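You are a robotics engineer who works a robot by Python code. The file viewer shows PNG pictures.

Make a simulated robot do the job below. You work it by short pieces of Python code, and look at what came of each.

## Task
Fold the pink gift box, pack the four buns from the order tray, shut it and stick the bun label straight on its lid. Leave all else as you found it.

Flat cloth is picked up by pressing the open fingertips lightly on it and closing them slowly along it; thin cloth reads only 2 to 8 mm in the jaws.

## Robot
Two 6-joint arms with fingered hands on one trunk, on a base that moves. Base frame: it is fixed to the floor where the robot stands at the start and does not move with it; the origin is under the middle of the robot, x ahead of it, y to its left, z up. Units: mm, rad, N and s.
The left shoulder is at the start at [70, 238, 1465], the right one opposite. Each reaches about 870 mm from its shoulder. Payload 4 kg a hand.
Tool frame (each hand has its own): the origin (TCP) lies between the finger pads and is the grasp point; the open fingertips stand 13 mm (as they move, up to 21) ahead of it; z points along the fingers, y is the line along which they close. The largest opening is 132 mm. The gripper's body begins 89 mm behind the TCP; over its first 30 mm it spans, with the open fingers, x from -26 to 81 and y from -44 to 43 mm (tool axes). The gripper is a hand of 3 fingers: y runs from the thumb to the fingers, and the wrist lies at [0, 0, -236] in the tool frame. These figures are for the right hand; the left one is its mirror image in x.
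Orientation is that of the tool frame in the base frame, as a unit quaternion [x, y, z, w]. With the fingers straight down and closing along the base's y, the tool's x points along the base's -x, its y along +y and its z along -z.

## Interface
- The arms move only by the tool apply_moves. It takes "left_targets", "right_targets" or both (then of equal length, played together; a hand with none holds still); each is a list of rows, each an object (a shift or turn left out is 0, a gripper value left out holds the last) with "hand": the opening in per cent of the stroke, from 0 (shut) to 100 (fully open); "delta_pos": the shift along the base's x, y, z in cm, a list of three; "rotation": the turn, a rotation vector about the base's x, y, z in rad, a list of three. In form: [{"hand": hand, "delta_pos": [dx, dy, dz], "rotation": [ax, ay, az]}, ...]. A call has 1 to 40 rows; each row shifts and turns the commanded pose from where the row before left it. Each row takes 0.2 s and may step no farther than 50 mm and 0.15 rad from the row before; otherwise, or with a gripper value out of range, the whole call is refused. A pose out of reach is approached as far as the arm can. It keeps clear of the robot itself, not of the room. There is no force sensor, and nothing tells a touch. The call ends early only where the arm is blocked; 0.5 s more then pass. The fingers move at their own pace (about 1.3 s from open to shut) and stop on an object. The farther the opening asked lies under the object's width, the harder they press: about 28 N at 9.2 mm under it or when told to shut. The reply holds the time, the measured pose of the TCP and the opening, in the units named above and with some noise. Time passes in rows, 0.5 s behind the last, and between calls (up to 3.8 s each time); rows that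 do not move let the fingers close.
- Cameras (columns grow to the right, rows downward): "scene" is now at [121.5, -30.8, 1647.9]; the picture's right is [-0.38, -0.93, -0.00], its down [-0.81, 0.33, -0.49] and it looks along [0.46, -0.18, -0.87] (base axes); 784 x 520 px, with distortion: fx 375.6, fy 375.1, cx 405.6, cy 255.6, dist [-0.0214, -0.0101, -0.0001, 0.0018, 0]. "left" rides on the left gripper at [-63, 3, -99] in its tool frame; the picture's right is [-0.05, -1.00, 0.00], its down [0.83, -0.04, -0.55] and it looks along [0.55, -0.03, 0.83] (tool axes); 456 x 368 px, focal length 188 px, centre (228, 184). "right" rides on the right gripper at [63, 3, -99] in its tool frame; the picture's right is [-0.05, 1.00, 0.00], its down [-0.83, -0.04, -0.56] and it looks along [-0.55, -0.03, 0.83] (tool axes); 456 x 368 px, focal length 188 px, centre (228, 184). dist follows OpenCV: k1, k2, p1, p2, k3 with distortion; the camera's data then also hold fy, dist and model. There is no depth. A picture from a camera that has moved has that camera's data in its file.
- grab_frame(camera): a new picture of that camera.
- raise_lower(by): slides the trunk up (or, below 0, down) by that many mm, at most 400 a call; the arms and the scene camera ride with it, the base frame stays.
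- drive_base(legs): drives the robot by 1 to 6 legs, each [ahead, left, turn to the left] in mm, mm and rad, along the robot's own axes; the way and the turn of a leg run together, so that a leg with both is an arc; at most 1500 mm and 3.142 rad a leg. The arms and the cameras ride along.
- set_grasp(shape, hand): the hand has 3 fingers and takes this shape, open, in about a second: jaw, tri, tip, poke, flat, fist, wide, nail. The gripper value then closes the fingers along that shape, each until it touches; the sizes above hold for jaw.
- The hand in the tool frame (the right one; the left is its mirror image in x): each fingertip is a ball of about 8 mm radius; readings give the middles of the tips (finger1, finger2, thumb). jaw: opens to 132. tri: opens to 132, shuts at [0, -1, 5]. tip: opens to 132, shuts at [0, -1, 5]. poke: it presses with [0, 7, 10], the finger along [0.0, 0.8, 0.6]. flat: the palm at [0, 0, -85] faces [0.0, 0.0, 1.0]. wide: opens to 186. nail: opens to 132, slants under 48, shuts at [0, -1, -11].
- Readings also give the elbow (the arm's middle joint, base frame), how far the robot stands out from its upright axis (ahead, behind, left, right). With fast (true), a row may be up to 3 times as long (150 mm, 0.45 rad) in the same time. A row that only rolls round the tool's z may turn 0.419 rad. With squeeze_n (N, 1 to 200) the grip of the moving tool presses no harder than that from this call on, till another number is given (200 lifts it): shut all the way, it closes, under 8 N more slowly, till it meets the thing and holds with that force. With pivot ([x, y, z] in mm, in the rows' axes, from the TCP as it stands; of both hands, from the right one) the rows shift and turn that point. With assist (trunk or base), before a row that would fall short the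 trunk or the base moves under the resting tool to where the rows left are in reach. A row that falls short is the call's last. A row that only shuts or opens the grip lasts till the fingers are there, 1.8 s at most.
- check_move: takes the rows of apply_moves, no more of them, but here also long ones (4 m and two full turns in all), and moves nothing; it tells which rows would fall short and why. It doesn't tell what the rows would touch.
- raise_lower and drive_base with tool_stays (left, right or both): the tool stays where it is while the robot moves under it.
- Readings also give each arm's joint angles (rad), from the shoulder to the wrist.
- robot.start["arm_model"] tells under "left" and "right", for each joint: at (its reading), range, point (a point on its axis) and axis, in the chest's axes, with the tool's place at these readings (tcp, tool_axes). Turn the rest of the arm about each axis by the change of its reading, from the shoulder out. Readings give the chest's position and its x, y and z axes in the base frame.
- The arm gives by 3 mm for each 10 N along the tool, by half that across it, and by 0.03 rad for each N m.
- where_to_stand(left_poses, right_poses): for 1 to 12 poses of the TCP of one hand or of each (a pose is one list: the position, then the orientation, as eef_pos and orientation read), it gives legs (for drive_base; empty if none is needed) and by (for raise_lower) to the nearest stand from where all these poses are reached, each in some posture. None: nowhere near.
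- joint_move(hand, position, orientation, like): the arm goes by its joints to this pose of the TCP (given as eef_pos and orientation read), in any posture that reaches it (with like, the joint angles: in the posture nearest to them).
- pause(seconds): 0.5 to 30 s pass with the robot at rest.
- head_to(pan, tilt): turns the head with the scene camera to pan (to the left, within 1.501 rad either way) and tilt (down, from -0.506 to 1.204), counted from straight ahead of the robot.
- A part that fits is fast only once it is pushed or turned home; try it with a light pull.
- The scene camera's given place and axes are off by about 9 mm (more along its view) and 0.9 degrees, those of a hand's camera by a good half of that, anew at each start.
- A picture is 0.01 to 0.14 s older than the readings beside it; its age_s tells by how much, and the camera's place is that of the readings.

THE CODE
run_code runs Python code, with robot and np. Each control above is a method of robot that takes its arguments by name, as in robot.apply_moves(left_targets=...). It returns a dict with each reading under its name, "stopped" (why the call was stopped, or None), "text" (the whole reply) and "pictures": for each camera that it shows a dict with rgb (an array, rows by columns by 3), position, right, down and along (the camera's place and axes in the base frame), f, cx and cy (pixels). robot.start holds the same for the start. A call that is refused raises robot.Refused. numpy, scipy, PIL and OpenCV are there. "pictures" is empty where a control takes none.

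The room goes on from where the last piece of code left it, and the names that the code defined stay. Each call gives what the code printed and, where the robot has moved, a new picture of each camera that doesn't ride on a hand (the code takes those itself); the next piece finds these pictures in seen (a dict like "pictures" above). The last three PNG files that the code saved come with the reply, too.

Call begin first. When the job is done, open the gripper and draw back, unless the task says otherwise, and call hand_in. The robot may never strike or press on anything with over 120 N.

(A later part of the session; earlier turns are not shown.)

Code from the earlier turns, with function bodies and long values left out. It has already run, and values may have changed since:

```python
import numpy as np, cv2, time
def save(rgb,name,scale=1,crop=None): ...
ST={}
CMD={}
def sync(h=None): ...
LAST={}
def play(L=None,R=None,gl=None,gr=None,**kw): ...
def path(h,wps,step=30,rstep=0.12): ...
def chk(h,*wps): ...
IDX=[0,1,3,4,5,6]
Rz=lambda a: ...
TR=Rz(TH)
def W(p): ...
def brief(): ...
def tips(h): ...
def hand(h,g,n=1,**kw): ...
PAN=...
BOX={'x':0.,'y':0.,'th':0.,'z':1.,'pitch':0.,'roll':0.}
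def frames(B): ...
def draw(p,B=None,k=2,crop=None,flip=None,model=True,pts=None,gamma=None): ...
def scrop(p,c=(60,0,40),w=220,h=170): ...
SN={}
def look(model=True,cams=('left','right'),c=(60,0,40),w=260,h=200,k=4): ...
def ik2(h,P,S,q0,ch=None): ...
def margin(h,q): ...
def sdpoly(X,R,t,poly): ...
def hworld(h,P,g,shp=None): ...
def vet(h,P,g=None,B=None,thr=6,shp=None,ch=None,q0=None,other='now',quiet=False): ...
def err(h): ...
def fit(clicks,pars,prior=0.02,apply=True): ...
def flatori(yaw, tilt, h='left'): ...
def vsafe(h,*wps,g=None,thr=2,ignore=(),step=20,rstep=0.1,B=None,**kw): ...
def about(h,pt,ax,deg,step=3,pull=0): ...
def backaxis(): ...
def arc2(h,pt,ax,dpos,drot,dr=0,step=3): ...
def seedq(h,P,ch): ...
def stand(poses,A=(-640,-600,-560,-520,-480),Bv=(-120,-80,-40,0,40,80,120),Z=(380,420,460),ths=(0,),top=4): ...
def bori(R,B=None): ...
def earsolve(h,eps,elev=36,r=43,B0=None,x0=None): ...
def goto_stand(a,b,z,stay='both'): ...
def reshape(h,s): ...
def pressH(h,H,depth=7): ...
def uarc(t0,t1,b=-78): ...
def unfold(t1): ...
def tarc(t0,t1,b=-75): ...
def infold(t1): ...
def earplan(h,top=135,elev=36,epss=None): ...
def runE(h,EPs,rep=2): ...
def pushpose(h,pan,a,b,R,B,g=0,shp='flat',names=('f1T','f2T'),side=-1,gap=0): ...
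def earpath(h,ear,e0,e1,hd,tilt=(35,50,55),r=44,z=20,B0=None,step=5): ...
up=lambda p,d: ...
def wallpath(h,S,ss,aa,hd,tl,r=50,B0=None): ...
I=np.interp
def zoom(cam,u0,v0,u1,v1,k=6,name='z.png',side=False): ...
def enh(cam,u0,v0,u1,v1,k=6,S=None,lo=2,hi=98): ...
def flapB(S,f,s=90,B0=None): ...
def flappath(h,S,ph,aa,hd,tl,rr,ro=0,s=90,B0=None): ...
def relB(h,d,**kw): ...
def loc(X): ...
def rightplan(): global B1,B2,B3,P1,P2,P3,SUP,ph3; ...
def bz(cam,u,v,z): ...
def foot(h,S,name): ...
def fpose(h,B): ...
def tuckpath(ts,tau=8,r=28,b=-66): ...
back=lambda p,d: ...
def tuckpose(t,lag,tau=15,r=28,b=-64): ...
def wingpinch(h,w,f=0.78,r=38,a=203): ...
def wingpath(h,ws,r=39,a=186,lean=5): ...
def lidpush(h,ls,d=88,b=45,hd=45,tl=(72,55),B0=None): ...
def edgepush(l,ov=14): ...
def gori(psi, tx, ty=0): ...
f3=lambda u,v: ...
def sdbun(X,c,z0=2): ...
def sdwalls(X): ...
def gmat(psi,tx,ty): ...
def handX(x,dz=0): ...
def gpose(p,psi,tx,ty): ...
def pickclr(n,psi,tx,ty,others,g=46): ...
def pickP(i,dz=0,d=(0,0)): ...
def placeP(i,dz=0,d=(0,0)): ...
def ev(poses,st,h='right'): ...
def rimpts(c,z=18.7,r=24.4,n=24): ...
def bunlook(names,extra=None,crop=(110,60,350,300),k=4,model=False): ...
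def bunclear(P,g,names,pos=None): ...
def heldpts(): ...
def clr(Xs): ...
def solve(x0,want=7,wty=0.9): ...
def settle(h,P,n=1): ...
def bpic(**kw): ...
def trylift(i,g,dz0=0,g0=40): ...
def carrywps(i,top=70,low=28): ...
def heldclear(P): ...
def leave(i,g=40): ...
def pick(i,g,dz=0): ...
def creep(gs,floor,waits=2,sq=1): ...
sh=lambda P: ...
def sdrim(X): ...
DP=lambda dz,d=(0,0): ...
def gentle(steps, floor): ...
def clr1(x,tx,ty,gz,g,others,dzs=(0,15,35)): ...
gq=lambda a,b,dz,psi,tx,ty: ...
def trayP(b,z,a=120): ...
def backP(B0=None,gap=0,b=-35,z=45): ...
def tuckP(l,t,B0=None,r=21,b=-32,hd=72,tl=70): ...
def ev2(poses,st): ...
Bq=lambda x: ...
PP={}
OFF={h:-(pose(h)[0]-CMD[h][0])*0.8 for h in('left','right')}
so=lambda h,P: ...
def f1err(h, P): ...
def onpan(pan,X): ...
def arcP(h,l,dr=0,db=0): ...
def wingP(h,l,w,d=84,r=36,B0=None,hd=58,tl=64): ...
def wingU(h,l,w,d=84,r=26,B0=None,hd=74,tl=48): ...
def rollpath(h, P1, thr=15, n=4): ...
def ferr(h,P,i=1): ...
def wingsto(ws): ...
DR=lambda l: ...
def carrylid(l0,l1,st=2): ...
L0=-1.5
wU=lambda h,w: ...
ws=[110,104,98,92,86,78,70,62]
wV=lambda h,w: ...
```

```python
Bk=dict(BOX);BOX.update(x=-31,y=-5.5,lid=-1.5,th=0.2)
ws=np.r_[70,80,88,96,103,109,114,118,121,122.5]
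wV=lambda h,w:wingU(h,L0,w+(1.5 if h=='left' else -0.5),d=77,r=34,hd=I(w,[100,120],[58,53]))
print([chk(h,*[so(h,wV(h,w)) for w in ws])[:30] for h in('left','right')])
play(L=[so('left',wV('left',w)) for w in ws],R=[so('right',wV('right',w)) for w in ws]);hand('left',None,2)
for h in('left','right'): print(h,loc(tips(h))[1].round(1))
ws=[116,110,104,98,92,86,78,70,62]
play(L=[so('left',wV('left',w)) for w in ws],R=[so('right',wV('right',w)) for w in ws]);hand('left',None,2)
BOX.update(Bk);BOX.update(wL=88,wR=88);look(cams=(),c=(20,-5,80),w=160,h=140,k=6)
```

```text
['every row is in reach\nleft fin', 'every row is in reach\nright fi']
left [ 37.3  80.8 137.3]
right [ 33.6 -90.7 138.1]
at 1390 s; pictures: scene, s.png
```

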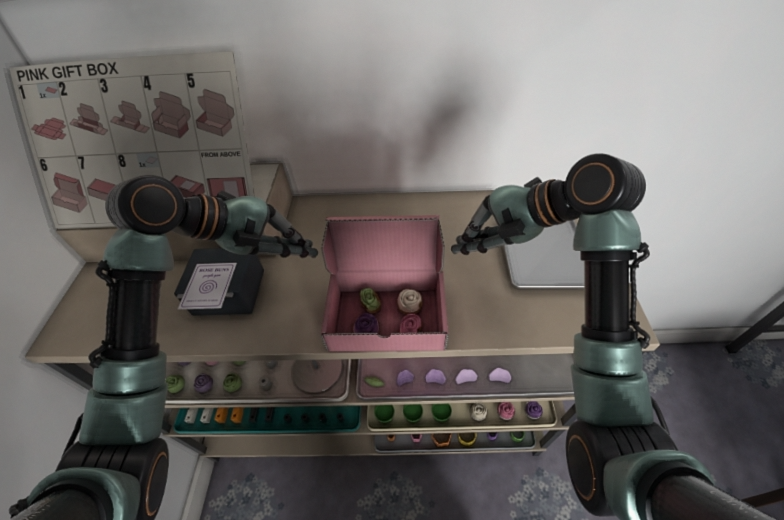

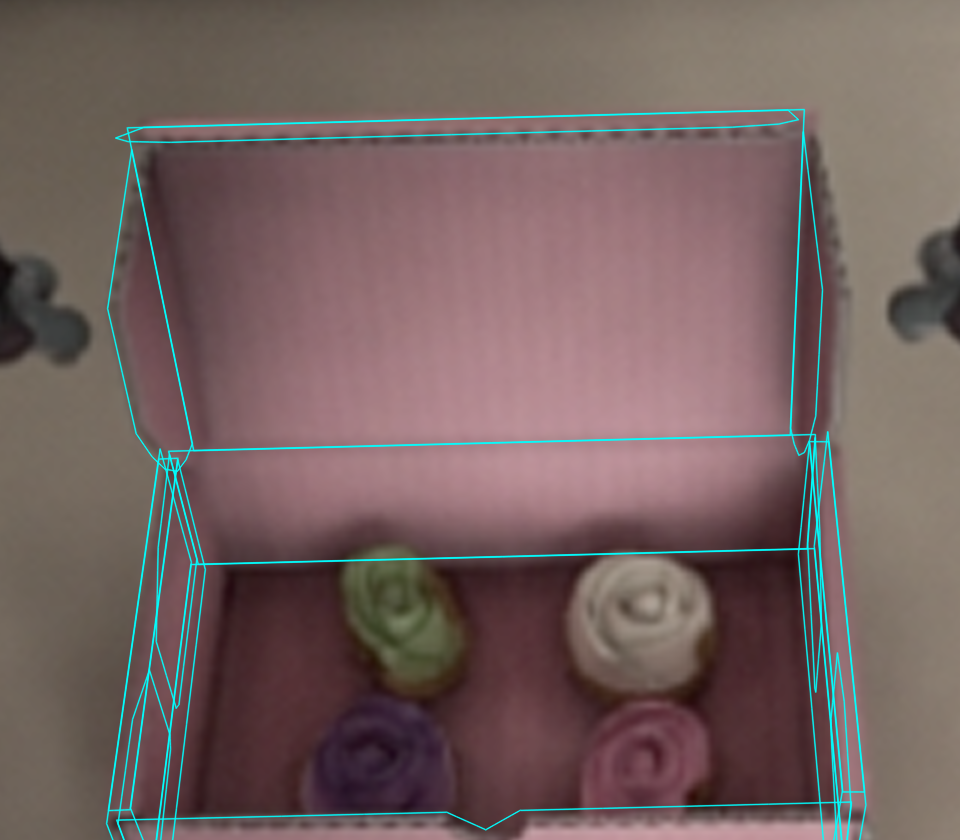

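```python
fit([('scene','wR',224,-142,845,290),('scene','wL',224,142,113,306),('scene','lid',246.5,92.5,140,126),('scene','lid',246.5,-92.5,814,108),('scene','base',64,95,224,572),('scene','base',64,-95,800,559)],['x','y','th','lid','wL','wR'])
print(LAST['r']['text'][:200]);brief()
```

```text
{'x': -39.8, 'y': -7.8, 'th': -0.2, 'lid': -7.5, 'wL': 86.5, 'wR': 84.7} res [0.4 0.1 0.3 0.6 0.3 0.2]
clock: 1389.6
left_eef_pos: [552.8, -206.6, 1013.1]
left_orientation: [-0.213, 0.889, -0.394, 0.096]
left_grip_width: 0.0
left_shape: flat
left_fingertips: [[-12.7, 20.0, 16.0], [11.9, 20.2, 16.3], [0
l [ 24.7 113.1 163.1] z [ 0.4  -0.63 -0.67] y [-0.36  0.57 -0.74] w 0.0 err [ 0.3 -2.7  1.6] 0.004 j [ 0.37  0.3   1.9   0.96 -1.62  2.5 ]
r [  24.8 -132.8  166.1] z [ 0.37  0.64 -0.67] y [-0.33 -0.59 -0.74] w 0.0 err [ 0.7 -8.  -0.5] 0.037 j [ 0.42 -0.01  1.88  0.71 -1.74  2.41]
at 1390 s; pictures: none, as the robot has not moved
```

```python
sync()
Bk=dict(BOX);BOX.update(x=-31,y=-8.2,lid=-1.5,th=0)   # same lid plane at finger height as in the last presses
wX=lambda h,w:wingU(h,L0,w,d=77,r=34,hd=56,tl=48 if h=='left' else 63)
ws=np.r_[70,80,88,96,103,109,114,118,121]
for h in('left','right'):
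    vet(h,[wX(h,w) for w in ws],0,B=[dict(BOX,wL=max(w,86),wR=max(w,86)) for w in ws],thr=6);print(chk(h,*[wX(h,w) for w in np.r_[62,ws]])[:40])
    PP[h]=path(h,[wX(h,62)],8,0.08)
play(L=PP['left'],R=PP['right']);hand('left',None,1)
for h in('left','right'): e=ferr(h,wX(h,62));OFF[h]=-TR.apply(e)*0.8;print(h,e.round(1))
play(L=[so('left',wX('left',w)) for w in ws],R=[so('right',wX('right',w)) for w in ws]);hand('left',None,2)
for h in('left','right'): print(h,ferr(h,wX(h,121)).round(1),loc(tips(h))[1].round(1))
ws=[116,110,104,98,92,86,78,70,62]
play(L=[so('left',wX('left',w)) for w in ws],R=[so('right',wX('right',w)) for w in ws]);hand('left',None,2)
BOX.update(Bk);BOX.update(wL=88,wR=88);look(cams=(),c=(20,-5,70),w=170,h=170,k=5);brief()
```

```text
left n 9 ikerr 0.1 margin [1.51 0.33 0.56 1.96 0.33 0.47] dq 0.02 qend [ 0.36  0.13  1.95  0.79 -1.68  2.52] {'wL': (0.0, 'f2T', 2), 'lid': (5.4, 'f1T', 8)}
every row is in reach
left fingertips at
right n 9 ikerr 0.1 margin [1.37 0.12 0.54 1.92 0.57 0.6 ] dq 0.02 qend [ 0.22 -0.03  1.96  0.82 -1.44  2.38] {'wR': (0.0, 'f2T', 2), 'lid': (5.4, 'f1T', 8)}
every row is in reach
right fingertips a
left [ 0.9 -2.7  3.2]
right [-1.1  0.7 -0.6]
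left [-0.5  0.7 -0.1] [ 35.5  83.8 137.9]
right [-0.  -0.6  0.1] [ 35.9 -82.9 138.5]
l [ 24.5 113.7 162. ] z [ 0.41 -0.62 -0.67] y [-0.38  0.55 -0.74] w 0.0 err [-0.2 -0.1 -1.7] 0.004 j [ 0.36  0.3   1.91  0.95 -1.61  2.53]
r [  21.7 -133.   167.4] z [ 0.49  0.75 -0.45] y [-0.25 -0.38 -0.89] w 0.0 err [-0.3  1.1 -0.1] 0.012 j [ 0.24  0.1   1.94  0.95 -1.4   2.4 ]
at 1396 s; pictures: scene, s.png
```

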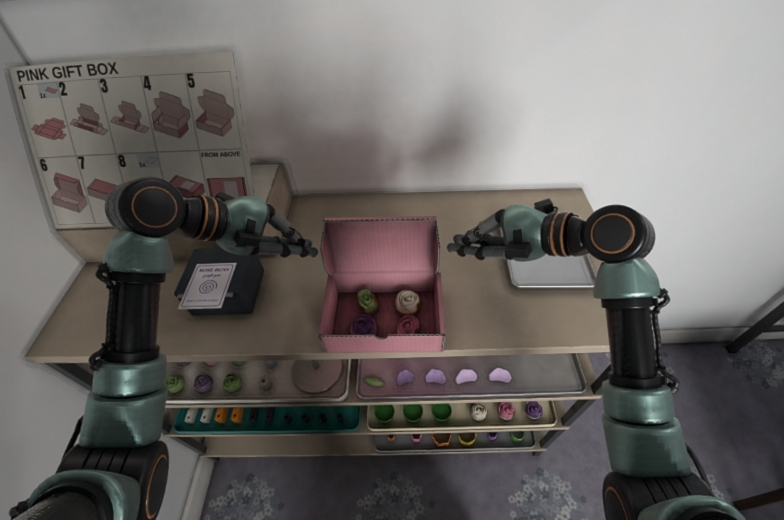

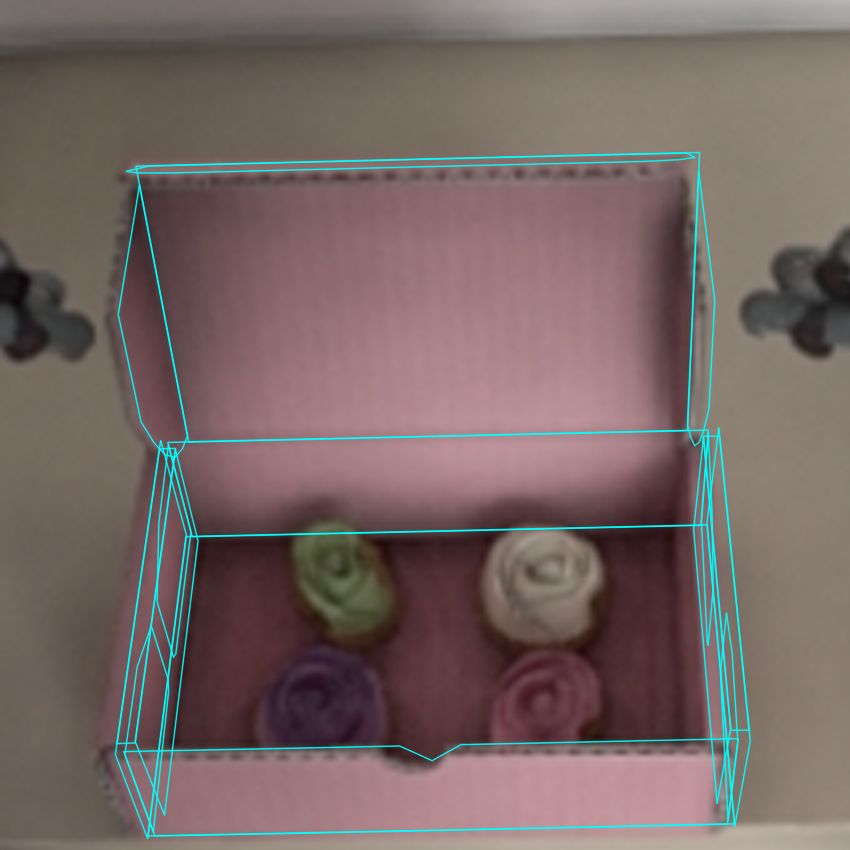

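```python
fit([('scene','wR',224,-142,701,308),('scene','wL',224,142,108,318),('scene','lid',246.5,92.5,129,170),('scene','lid',246.5,-92.5,689,162),('scene','base',64,95,188,540),('scene','base',64,-95,676,533),('scene','F',-123,100.3,106,757),('scene','F',-123,-100.3,724,750)],['x','y','th','lid','wL','wR'])
Bq=lambda x:dict(BOX,x=x,y=BOX['y'],th=0)
ok=True
for h,k in(('left',1),('right',-1)): PP[h]=path(h,[up(CMD[h],[-10,k*50,20])],15,0.1)
play(L=PP['left'],R=PP['right'])
for h,k in(('left',1),('right',-1)):
    wps,PP[h],w=rollpath(h,(W([-70,k*190-7,150]),flatori(-k*72,62)));ok&=not w and chk(h,*wps).startswith('every')
assert ok
play(L=PP['left'],R=PP['right'])
for h,k in(('left',1),('right',-1)):
    wps=[up(fpose(h,Bq(-70)),[-10,k*40,70]),fpose(h,Bq(-58))];PP[h]=path(h,wps,20,0.1)
    m,e,w,q=vet(h,PP[h],0,thr=10);ok&=not w and chk(h,*wps,fpose(h,Bq(-16))).startswith('every')
assert ok
play(L=PP['left'],R=PP['right'])
xs=np.arange(-56,-15,2)
play(L=[fpose('left',Bq(x)) for x in xs],R=[fpose('right',Bq(x)) for x in xs]);hand('left',None,1)
print(err('left').round(1),err('right').round(1))
play(L=[fpose('left',Bq(x)) for x in(-20,-28,-38)],R=[fpose('right',Bq(x)) for x in(-20,-28,-38)])
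BOX.update(x=-15,th=0)
for h,k in(('left',1),('right',-1)):
    wps=[up(CMD[h],[-5,k*65,25]),(W([10,k*150-5,115]),flatori(-k*80,66))];PP[h]=path(h,wps,20,0.1)
    m,e,w,q=vet(h,PP[h],0,thr=8);assert not w and chk(h,*wps).startswith('every')
play(L=PP['left'],R=PP['right']);hand('left',None,1)
look()
```

```text
{'x': -42.9, 'y': -3.2, 'th': -0.8, 'lid': -7.7, 'wL': 89.6, 'wR': 88.3} res [0.1 0.  1.  0.4 1.3 0.4 0.1 0.3]
left 0.47 {} [ 0.01  0.86  1.9   1.81 -1.19 -1.08] every row is in reach
left fingertips at
right 0.5 {} [ 0.09  0.53  1.98  1.49 -1.36 -0.93] every row is in reach
right fingertips a
left n 12 ikerr 0.1 margin [0.62 0.61 0.31 1.02 0.89 1.75] dq 0.15 qend [-0.36  0.44  2.    1.43 -1.05 -1.25] {}
right n 12 ikerr 0.0 margin [0.77 0.21 0.25 1.4  0.69 1.75] dq 0.08 qend [-0.32  0.05  2.02  1.09 -1.25 -1.25] {}
[ 0.   1.7 -1.1] [-2.2 -0.3  0.5]
left n 13 ikerr 0.0 margin [0.79 0.63 0.56 1.12 0.44 1.7 ] dq 0.1 qend [ 0.39  0.43  1.42  1.54 -1.57 -1.3 ] {}
right n 13 ikerr 0.0 margin [0.87 0.28 0.48 1.51 0.44 1.77] dq 0.09 qend [ 0.39  0.22  1.48  1.35 -1.57 -1.23] {}
at 1417 s; pictures: scene, s.png, h.png
```

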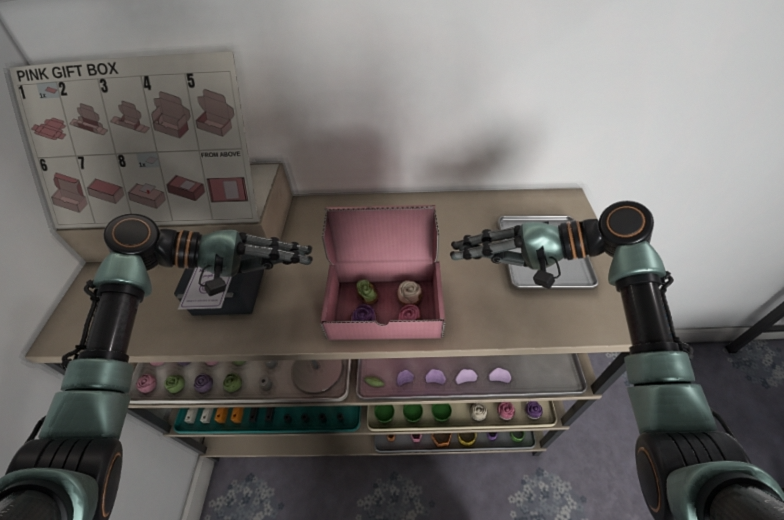

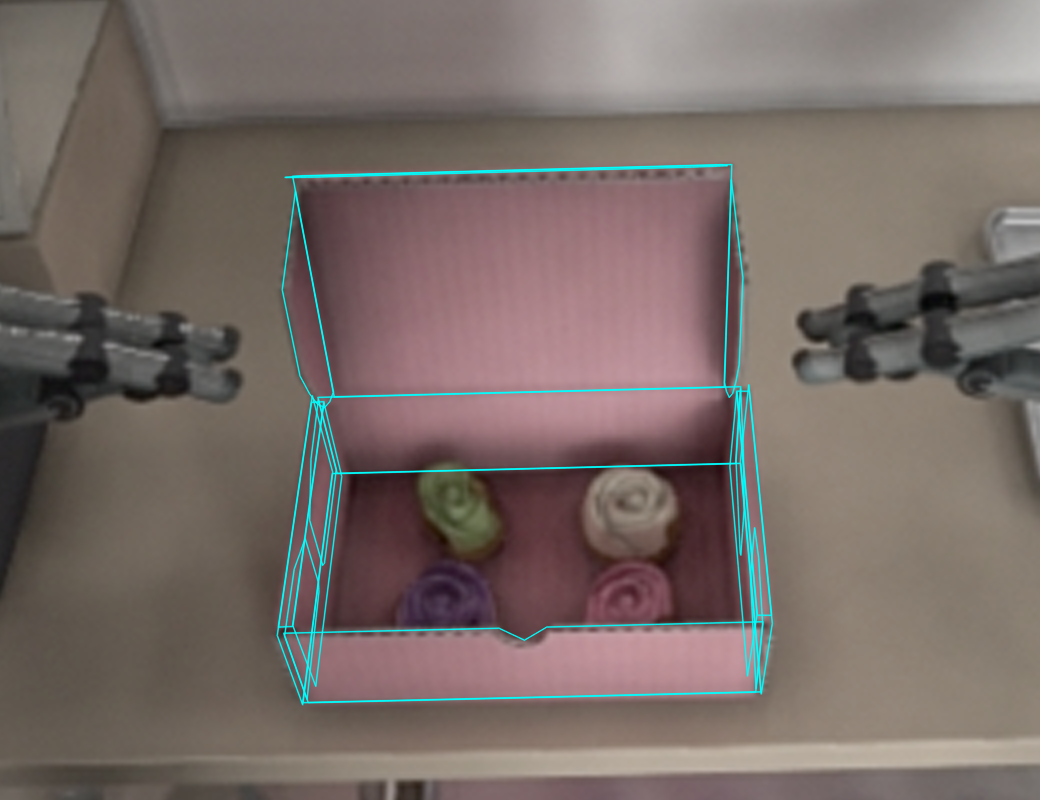

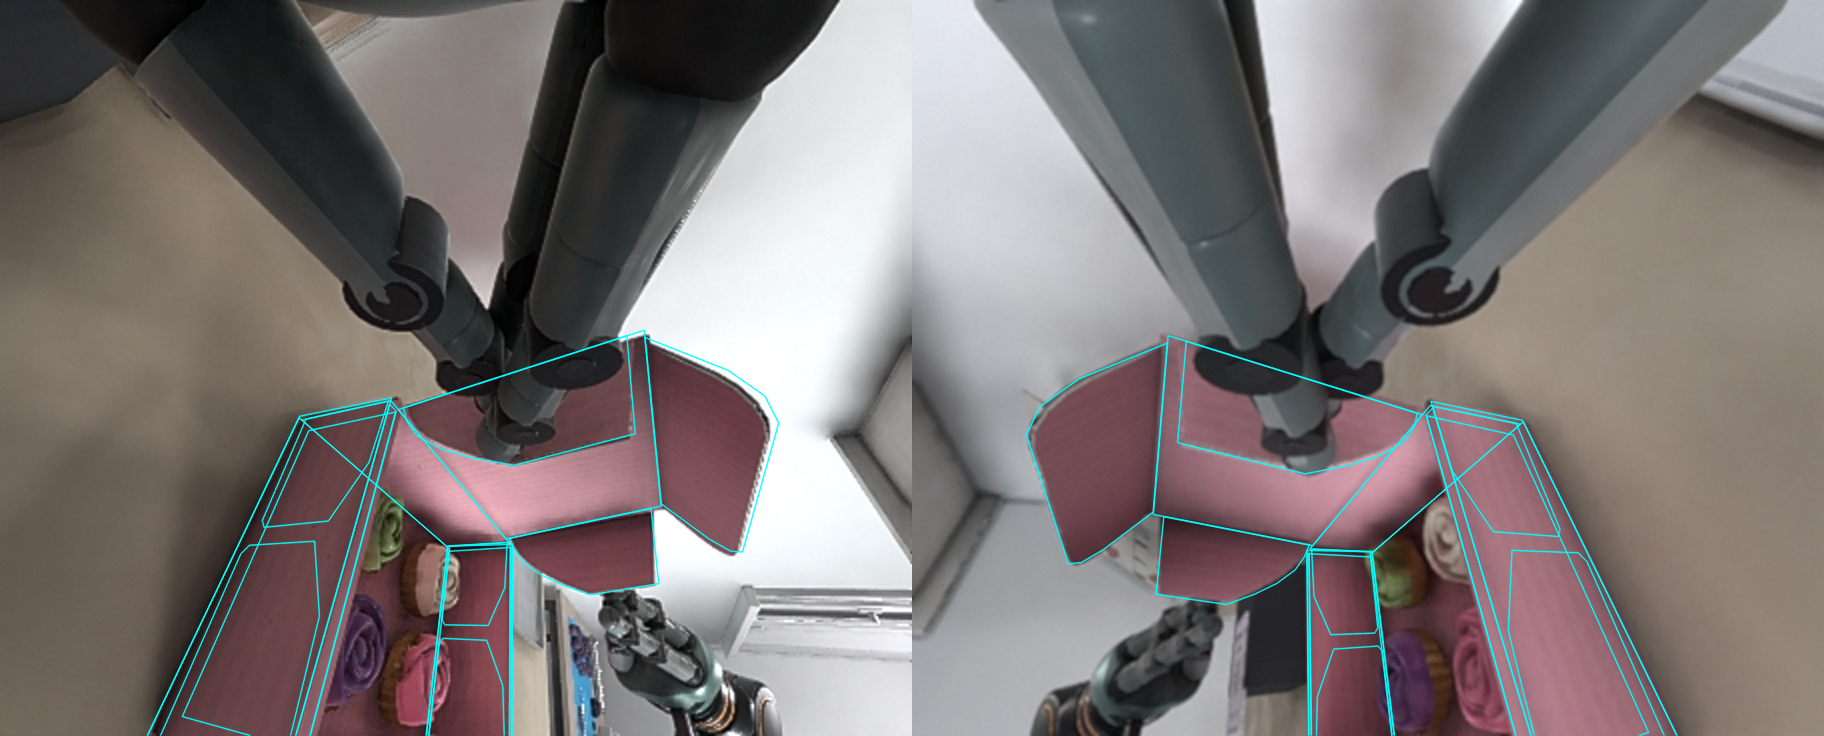

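```python
BOX.update(x=-15,y=-3.5,th=0,lid=-7.2,tuck=59,wL=89,wR=88)
def topP(l,t,o,r=16,b=0,B0=None):
    B0=B0 or BOX
    return pushpose('left','tuck',246.5+r,b,bori(flatori(-o[0],o[1]),B0)*Rz(np.radians(o[2])),dict(B0,lid=l,tuck=t),names=('f2T',))
def otherclear(h,P,B,skip=('f2T','f2D')):
    X,r,N=hworld(h,P,0,'flat');F=frames(B);m=np.array([n not in skip for n in N])
    return min((sdpoly(X[m],*F[k],PAN[k][3])-r[m]).min() for k in('tuck','lid','wL','F','pL'))
for l,t in((-7,59),(15,64),(40,69),(62,72)):
    res=[]
    for hd in(60,70,80):
      for tl in(45,55,65):
        for ro in(-70,-50,-30,-10,10,30,50,70):
            P=topP(l,t,(hd,tl,ro));c=otherclear('left',P,dict(BOX,lid=l,tuck=t))
            if c>2.5:
                q,e,_=ik2('left',*P,np.array(ST['left_joint angles']),None);m=margin('left',q)[IDX].min()-e/100
                res.append((round(min(c,8)+min(m,0.25)*30,1),hd,tl,ro,round(c,1),round(m,2)))
    res.sort(reverse=True);print(l,t,[tuple(map(float,r)) for r in res[:6]])
```

```text
-7 59 [(9.9, 80.0, 55.0, -70.0, 3.9, 0.2), (9.6, 80.0, 45.0, -70.0, 8.2, 0.05), (9.5, 70.0, 45.0, -70.0, 6.7, 0.09), (6.8, 60.0, 45.0, -70.0, 5.4, 0.05)]
15 64 [(15.5, 80.0, 65.0, -70.0, 12.1, 0.29), (15.2, 80.0, 65.0, -50.0, 7.7, 0.3), (14.8, 70.0, 65.0, -70.0, 11.1, 0.23), (14.0, 70.0, 65.0, -50.0, 6.7, 0.24), (13.2, 80.0, 55.0, -50.0, 11.0, 0.17), (12.9, 70.0, 55.0, -50.0, 10.9, 0.16)]
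40 69 [(15.5, 80.0, 65.0, -30.0, 12.5, 0.32), (15.5, 80.0, 65.0, -50.0, 13.3, 0.3), (15.5, 80.0, 65.0, -70.0, 12.1, 0.28), (15.5, 70.0, 65.0, -10.0, 9.5, 0.3), (15.5, 70.0, 65.0, -30.0, 12.9, 0.28), (15.5, 70.0, 65.0, -50.0, 14.6, 0.25)]
62 72 [(15.5, 80.0, 65.0, 10.0, 8.7, 0.34), (15.5, 80.0, 65.0, -10.0, 13.1, 0.34), (15.5, 80.0, 65.0, -30.0, 11.9, 0.33), (15.5, 80.0, 65.0, -50.0, 10.6, 0.32), (15.5, 80.0, 65.0, -70.0, 9.3, 0.3), (15.5, 80.0, 55.0, 10.0, 11.9, 0.28)]
at 1417 s; pictures: none, as the robot has not moved
```

```python
OR=lambda l:tuple(I(l,[-7,15,40,62],v) for v in([78,78,75,73],[50,60,65,66],[-70,-58,-35,-15]))
TT=lambda l:I(l,[-7,35,62],[59,69,71])
tp=lambda l,dt=0:topP(l,TT(l)+dt,OR(l),r=15)
ls=np.arange(-7,63,3.);vet('left',[tp(l) for l in ls],0,B=[dict(BOX,lid=l,tuck=TT(l)) for l in ls],thr=8,q0=seedq('left',tp(-7),None))
wps=[up(CMD['left'],[0,25,60]),up(tp(-7),[10,130,45]),up(tp(-7),[6,0,22]),up(tp(-7),[3,0,6])]
vsafe('left',*wps,thr=4,step=20);hand('left',None,2)
e=ferr('left',wps[-1]);OFF['left']=-TR.apply(e)*0.9;print(e.round(1))
def lidto(l0,l1,st=2):
    ls=np.linspace(l0,l1,int(abs(l1-l0)/st)+1)
    play(L=path('left',[so('left',tp(l)) for l in ls],5,0.08));hand('left',None,1)
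    BOX.update(lid=l1,tuck=TT(l1));print(l1,ferr('left',tp(l1)).round(1),ST['left_fingertips'][1])
lidto(-7,8);look()
```

```text
left n 24 ikerr 0.2 margin [1.1  0.24 0.46 1.68 0.14 2.22] dq 0.07 qend [-0.05  0.13  2.04  1.18 -1.43 -0.78] {'tuck': (-0.0, 'f2T', 21)}
left n 25 ikerr 0.2 margin [1.54 0.25 0.88 1.22 0.11 1.73] dq 0.13 qend [ 0.65 -0.04  1.63  0.86 -1.87  0.34] {}
[-3.4  0.5 -2.9]
8 [ 0.4  1.  -0.6] [11.9, 20.2, 16.3]
at 1426 s; pictures: scene, s.png, h.png
```

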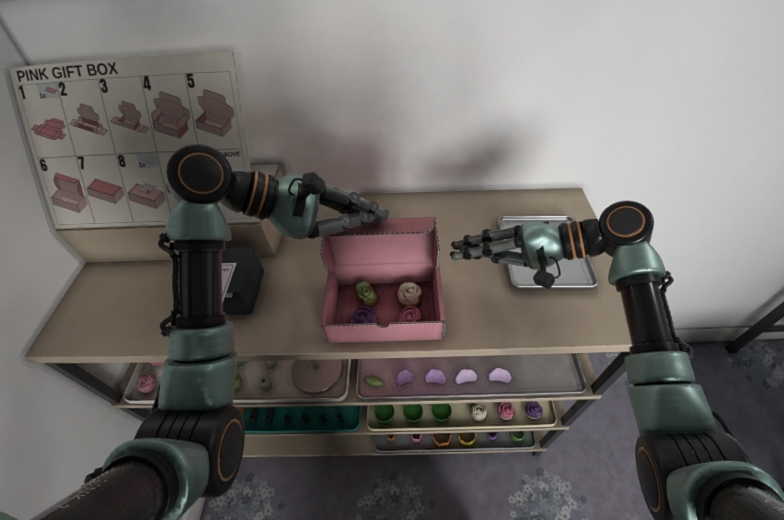

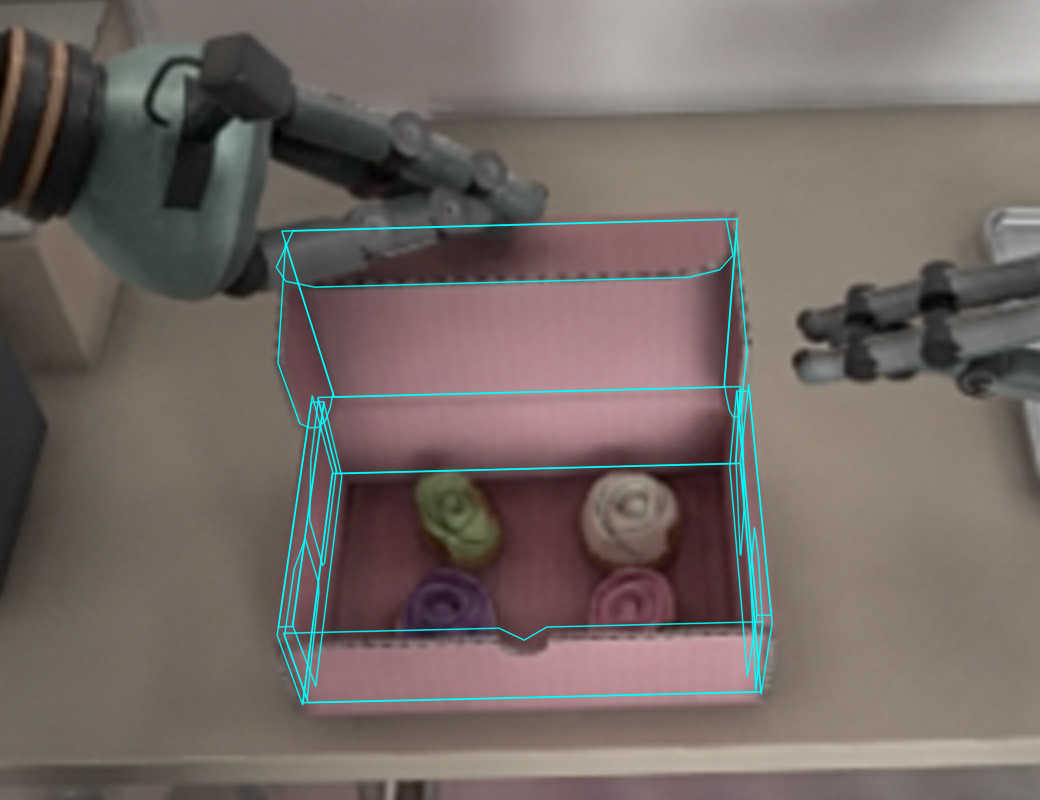

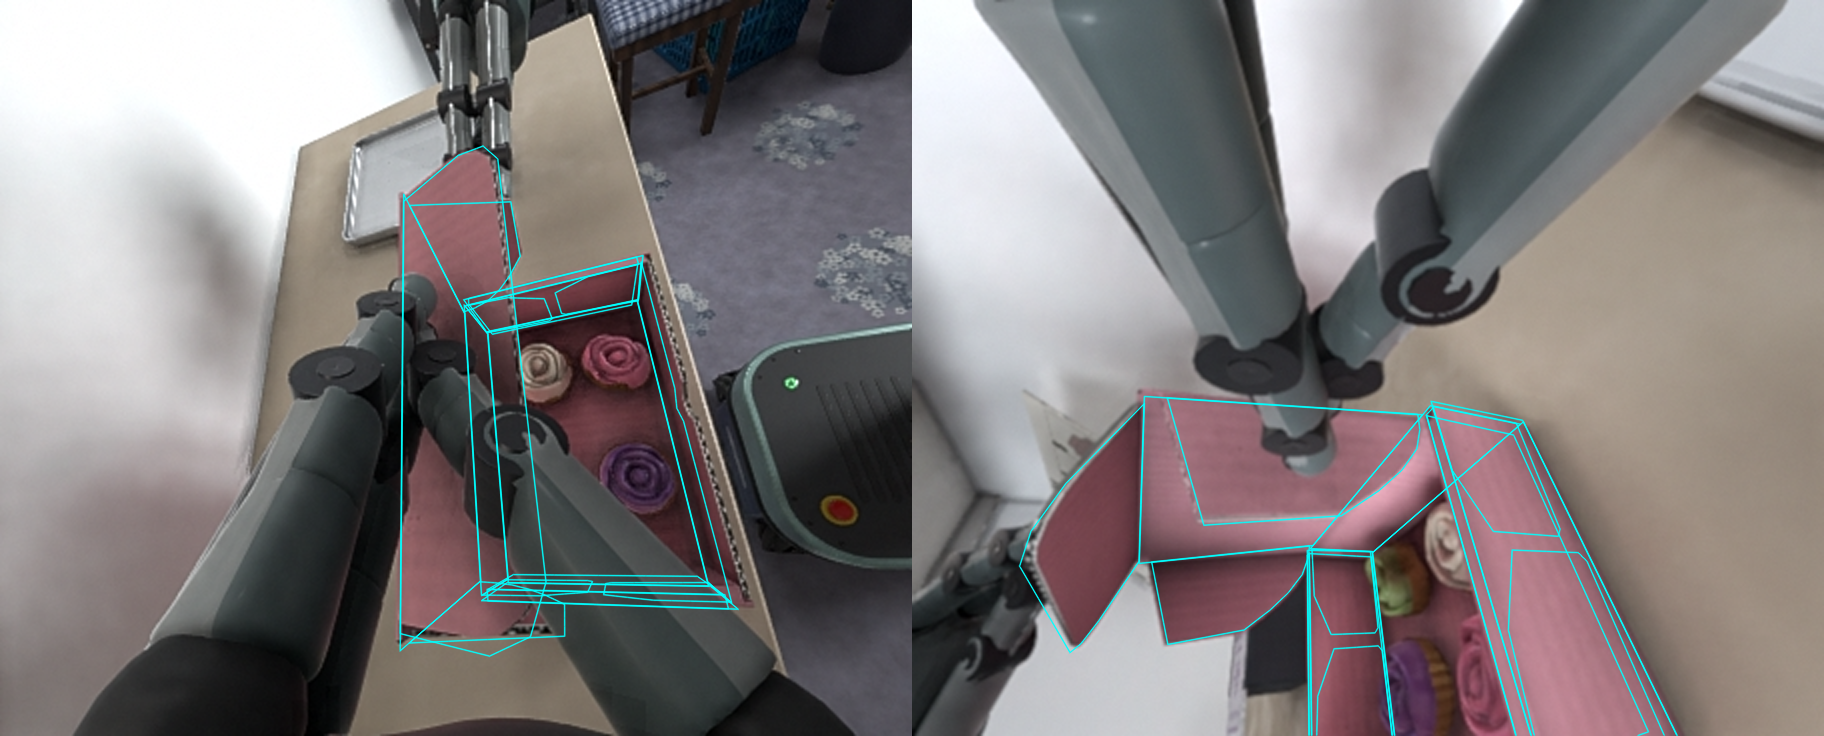

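```python
import inspect
print(BOX, OFF, TT, OR)
print(PAN)
brief()
```

```text
{'x': -15, 'y': -3.5, 'th': 0, 'z': 1.2, 'pitch': 0.1481560721843755, 'roll': -0.16, 'F': 90.72657646573623, 'B': 88.58186611573174, 'eFL': 89, 'eFR': 88, 'eBL': 90.39563879253586, 'eBR': 92, 'lid': 8, 'wL': 89, 'wR': 88, 'tuck': np.float64(62.57142857142857), 'sL': 90.11693936983856, 'pL': np.float64(88.0), 'iL': np.float64(92.0), 'sR': 88.78261753130998, 'pR': np.float64(88.0), 'iR': np.float64(92.0)} {'left': array([ 3.03, -0.75,  2.63]), 'right': array([ 0.81, -0.63,  0.52])} <function <lambda> at 0x7f6ff91af600> <function <lambda> at 0x7f6ff91ad620>
{'base': (None, None, None, [(-64, -102.7), (-64, 102.7), (64, 102.7), (64, -102.7)]), 'F': ('base', (-64, 0), (0, 1), [(-64, -100.3), (-64, 100.3), (-123, 100.3), (-123, 10), (-113, 0), (-123, -10), (-123, -100.3)]), 'B': ('base', (64, 0), (0, -1), [(64, -100.3), (64, 100.3), (122.5, 100.3), (122.5, -100.3)]), 'eFL': ('F', (0, 100.3), (1, 0), [(-67, 100.3), (-67, 157), (-70, 160.3), (-106, 160.3), (-119, 135), (-121, 100.3)]), 'eFR': ('F', (0, -100.3), (-1, 0), [(-67, -100.3), (-67, -157), (-70, -160.3), (-106, -160.3), (-119, -135), (-121, -100.3)]), 'eBL': ('B', (0, 100.3), (1, 0), [(67, 100.3), (67, 157), (70, 160.3), (106, 160.3), (119, 135), (121, 100.3)]), 'eBR': ('B', (0, -100.3), (-1, 0), [(67, -100.3), (67, -157), (70, -160.3), (106, -160.3), (119, -135), (121, -100.3)]), 'lid': ('B', (122.5, 0), (0, -1), [(122.5, -92.5), (122.5, 92.5), (246.5, 92.5), (246.5, -92.5)]), 'wL': ('lid', (0, 92.5), (1, 0), [(125.5, 92.5), (128, 102), (134, 113), (146, 124), (160, 133), (178, 142), (224, 142), (239, 92.5)]), 'wR': ('lid', (0, -92.5), (-1, 0), [(125.5, -92.5), (128, -102), (134, -113), (146, -124), (160, -133), (178, -142), (224, -142), (239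, -92.5)]), 'tuck': ('lid', (246.5, 0), (0, -1), [(246.5, 88), (282, 88), (295, 82), (301, 70), (301, -70), (295, -82), (282, -88), (246.5, -88)]), 'sL': ('base', (0, 102.7), (1, 0), [(-65, 102.7), (65, 102.7), (65, 163), (-65, 163)]), 'pL': ('sL', (0, 163), (1, 0), [(-61, 163), (61, 163), (61, 169), (-61, 169)]), 'iL': ('pL', (0, 169), (1, 0), [(-60.5, 169), (60.5, 169), (58.5, np.float64(224.8)), (-58.5, np.float64(224.8))]), 'sR': ('base', (0, -102.7), (-1, 0), [(-65, -102.7), (65, -102.7), (65, -163), (-65, -163)]), 'pR': ('sR', (0, -163), (-1, 0), [(-61, -163), (61, -163), (61, -169), (-61, -169)]), 'iR': ('pR', (0, -169), (-1, 0), [(-60.5, -169), (60.5, -169), (58.5, np.float64(-224.8)), (-58.5, np.float64(-224.8))])}
l [  0.7   6.1 205.7] z [ 0.17 -0.82 -0.55] y [ 0.92 -0.07  0.39] w 0.0 err [ 1.1  1.6 -1.4] 0.006 j [ 0.48  0.04  1.81  1.03 -1.79  0.23]
r [   8.7 -156.4  116.1] z [ 0.16  0.9  -0.41] y [0.07 0.4  0.91] w 0.0 err [-1.3 -1.4  1.1] 0.003 j [ 0.37  0.23  1.53  1.35 -1.57 -1.22]
at 1426 s; pictures: none, as the robot has not moved
```

```python
print([ (l,round(float(TT(l)),1),np.round(OR(l),1)) for l in (-7,0,8,20,30,40,50,60,70)])
look()
```

```text
[(-7, 59.0, array([ 78.,  50., -70.])), (0, 60.7, array([ 78. ,  53.2, -66.2])), (8, 62.6, array([ 78. ,  56.8, -61.8])), (20, 65.4, array([ 77.4,  61. , -53.4])), (30, 67.8, array([ 76.2,  63. , -44.2])), (40, 69.4, array([ 75.,  65., -35.])), (50, 70.1, array([ 74.1,  65.5, -25.9])), (60, 70.9, array([ 73.2,  65.9, -16.8])), (70, 71.0, array([ 73.,  66., -15.]))]
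at 1426 s; pictures: s.png, h.png
```

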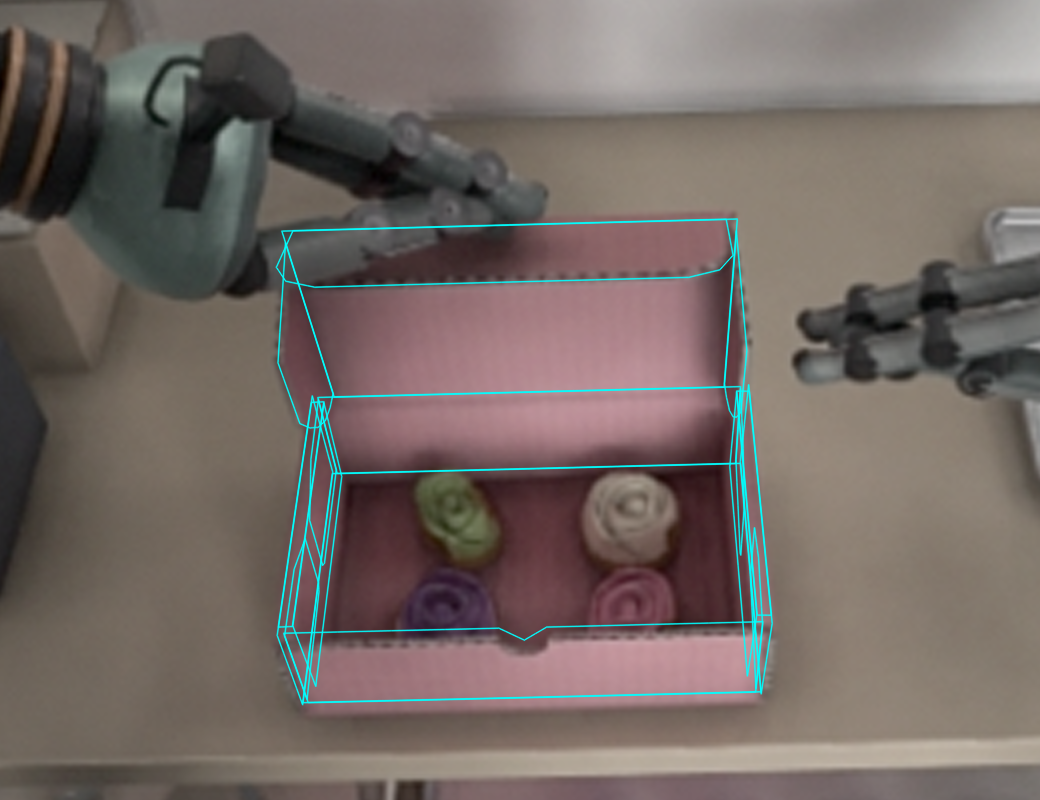

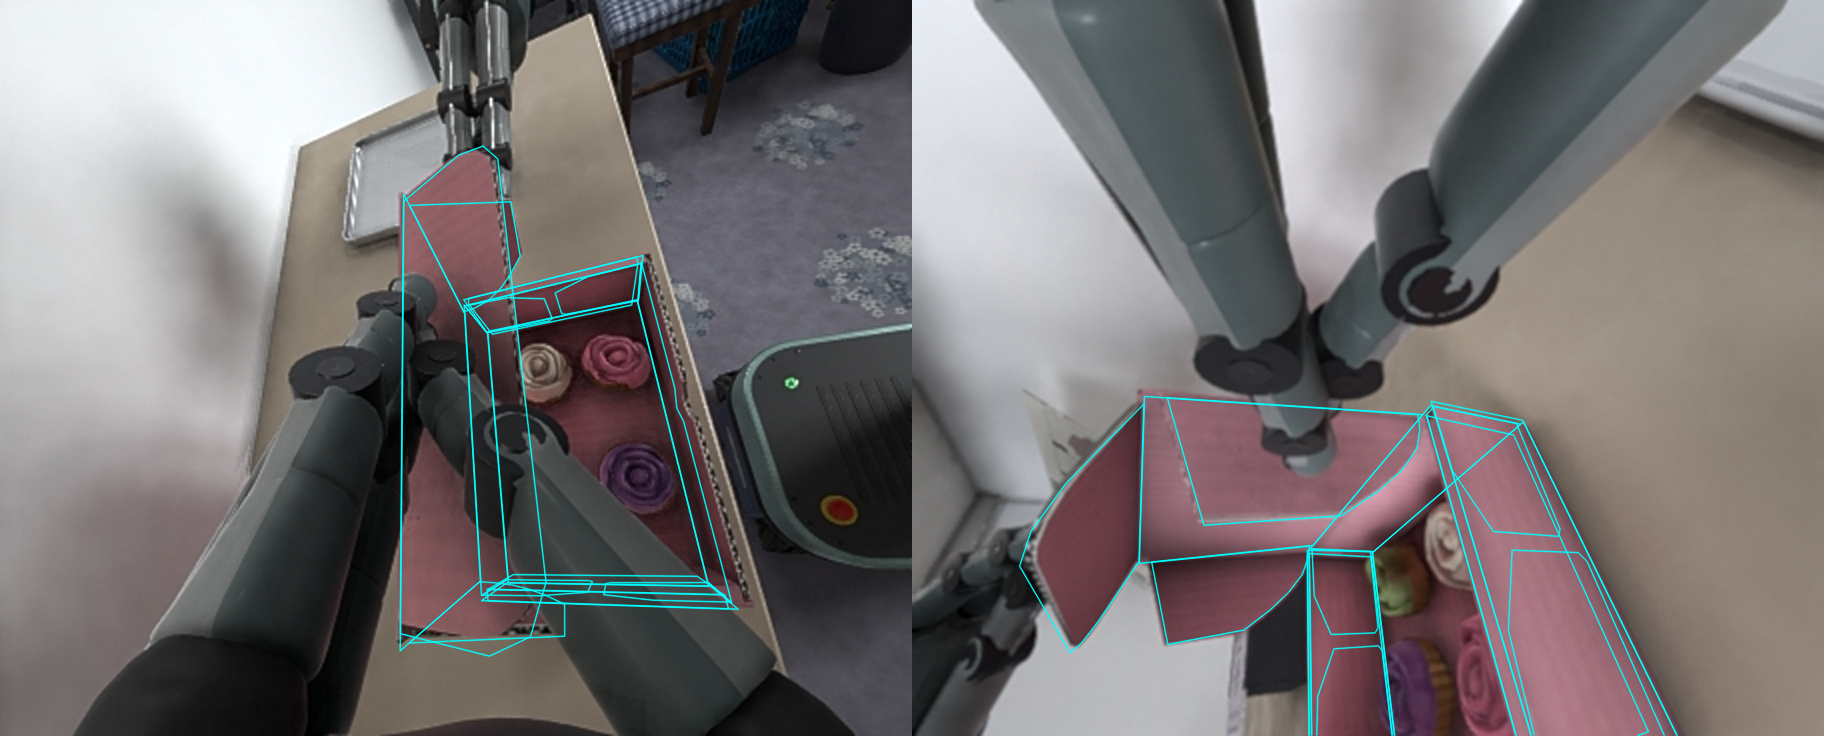

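```python
BOX.update(x=-19.5,lid=5.5)
print(ferr('left',tp(5.5)), ferr('left',tp(8)))
lidto(5,18)
look()
```

```text
[-1.27  1.03 -1.69] [ 4.88  1.03 -0.64]
18 [0.2 1.7 1. ] [11.9, 20.2, 16.3]
at 1430 s; pictures: scene, s.png, h.png
```

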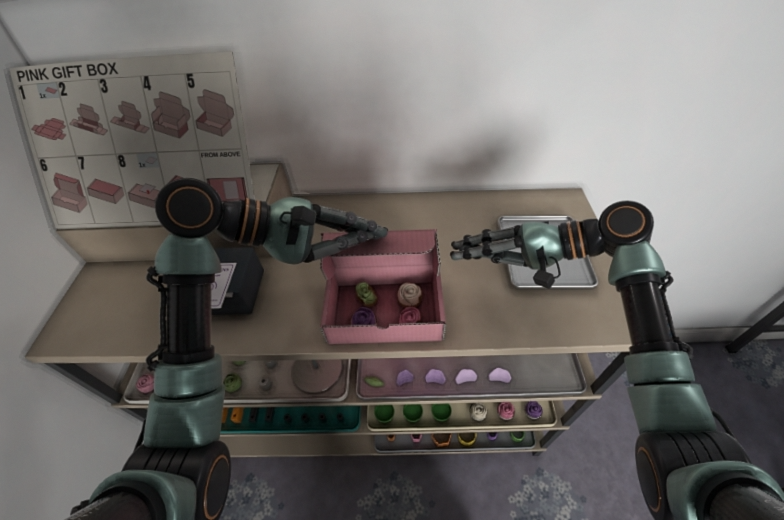

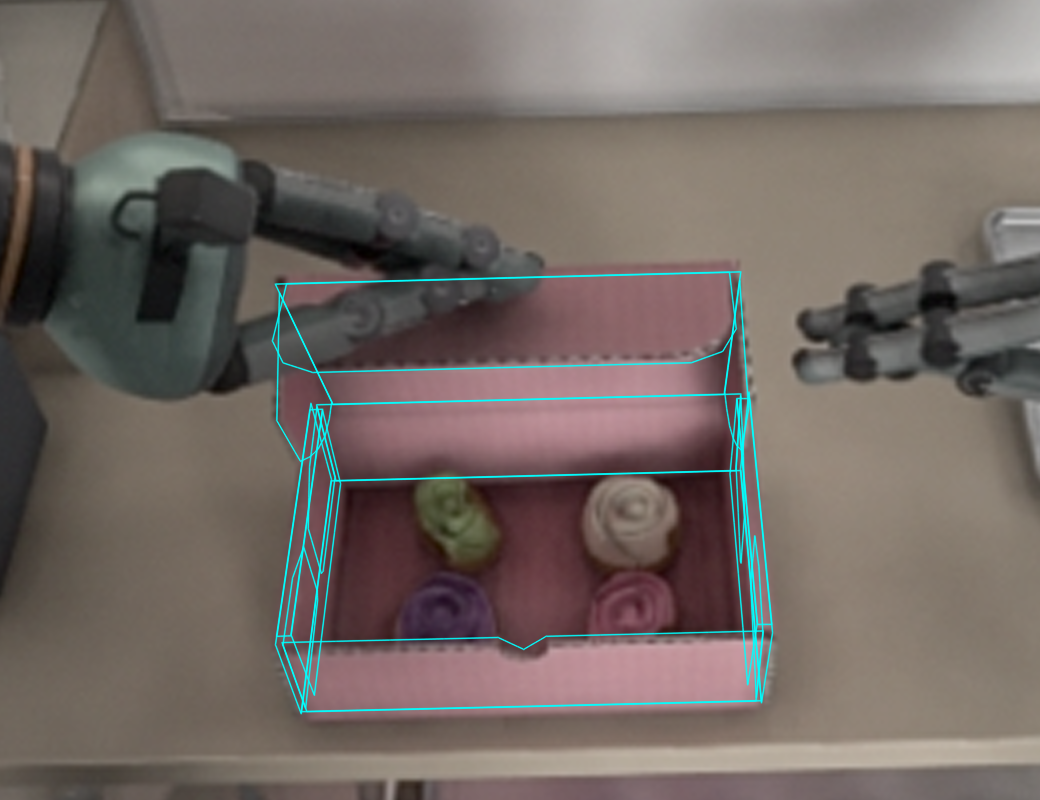

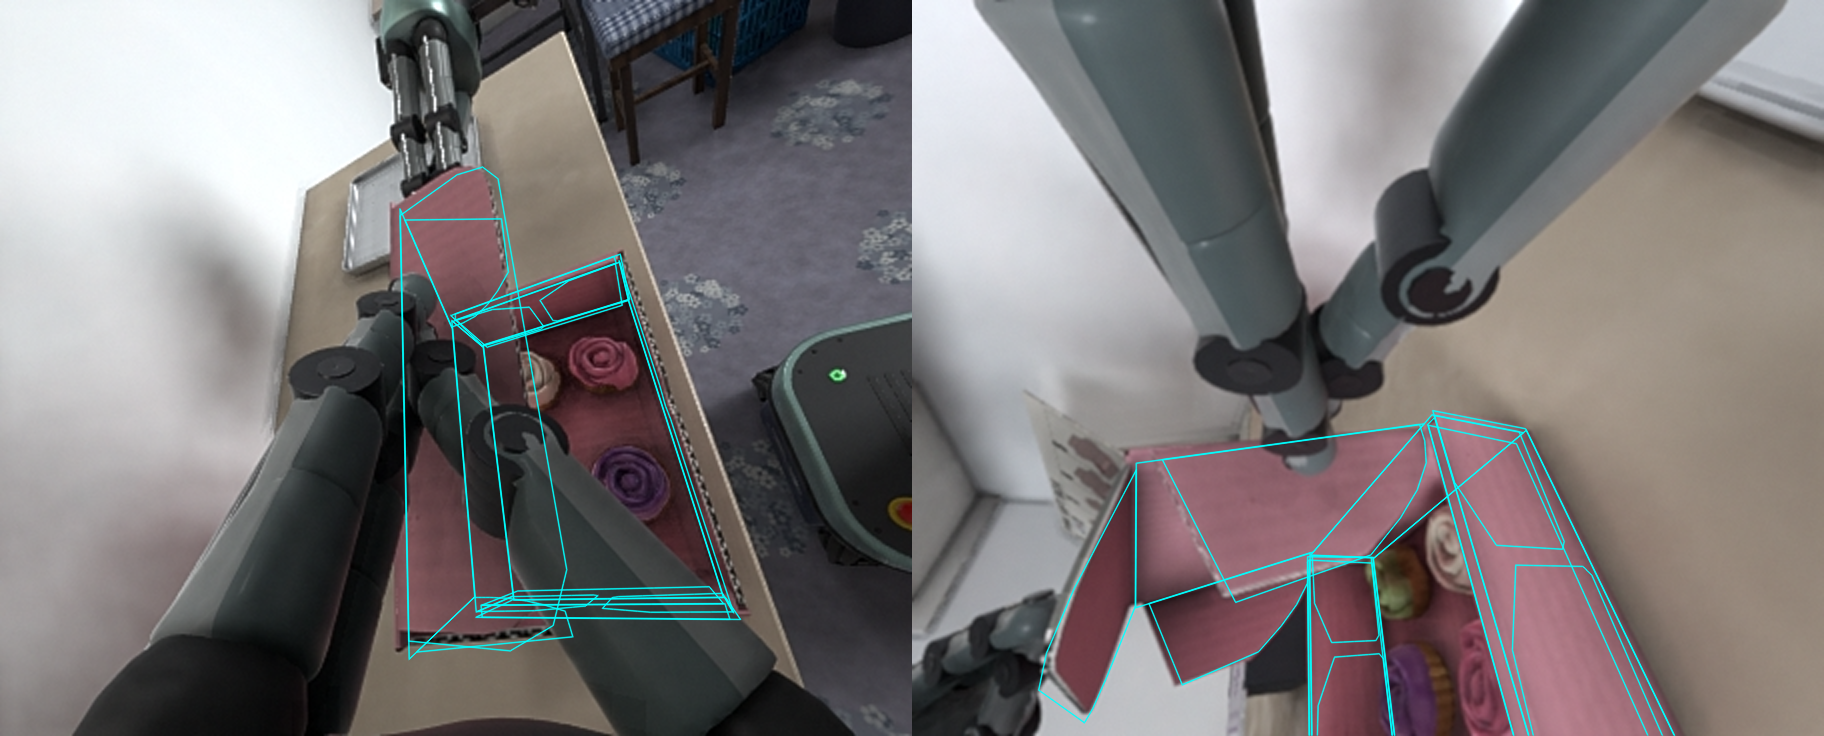

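```python
BOX.update(x=-20.5)
lidto(18,30)
look()
save(draw(SN['scene'],k=6,crop=scrop(SN['scene'],(20,0,40),170,130),model=False),'z.png')
```

```text
30 [1.  2.5 1.8] [11.9, 22.1, 14.9]
at 1433 s; pictures: scene, s.png, h.png, z.png
```

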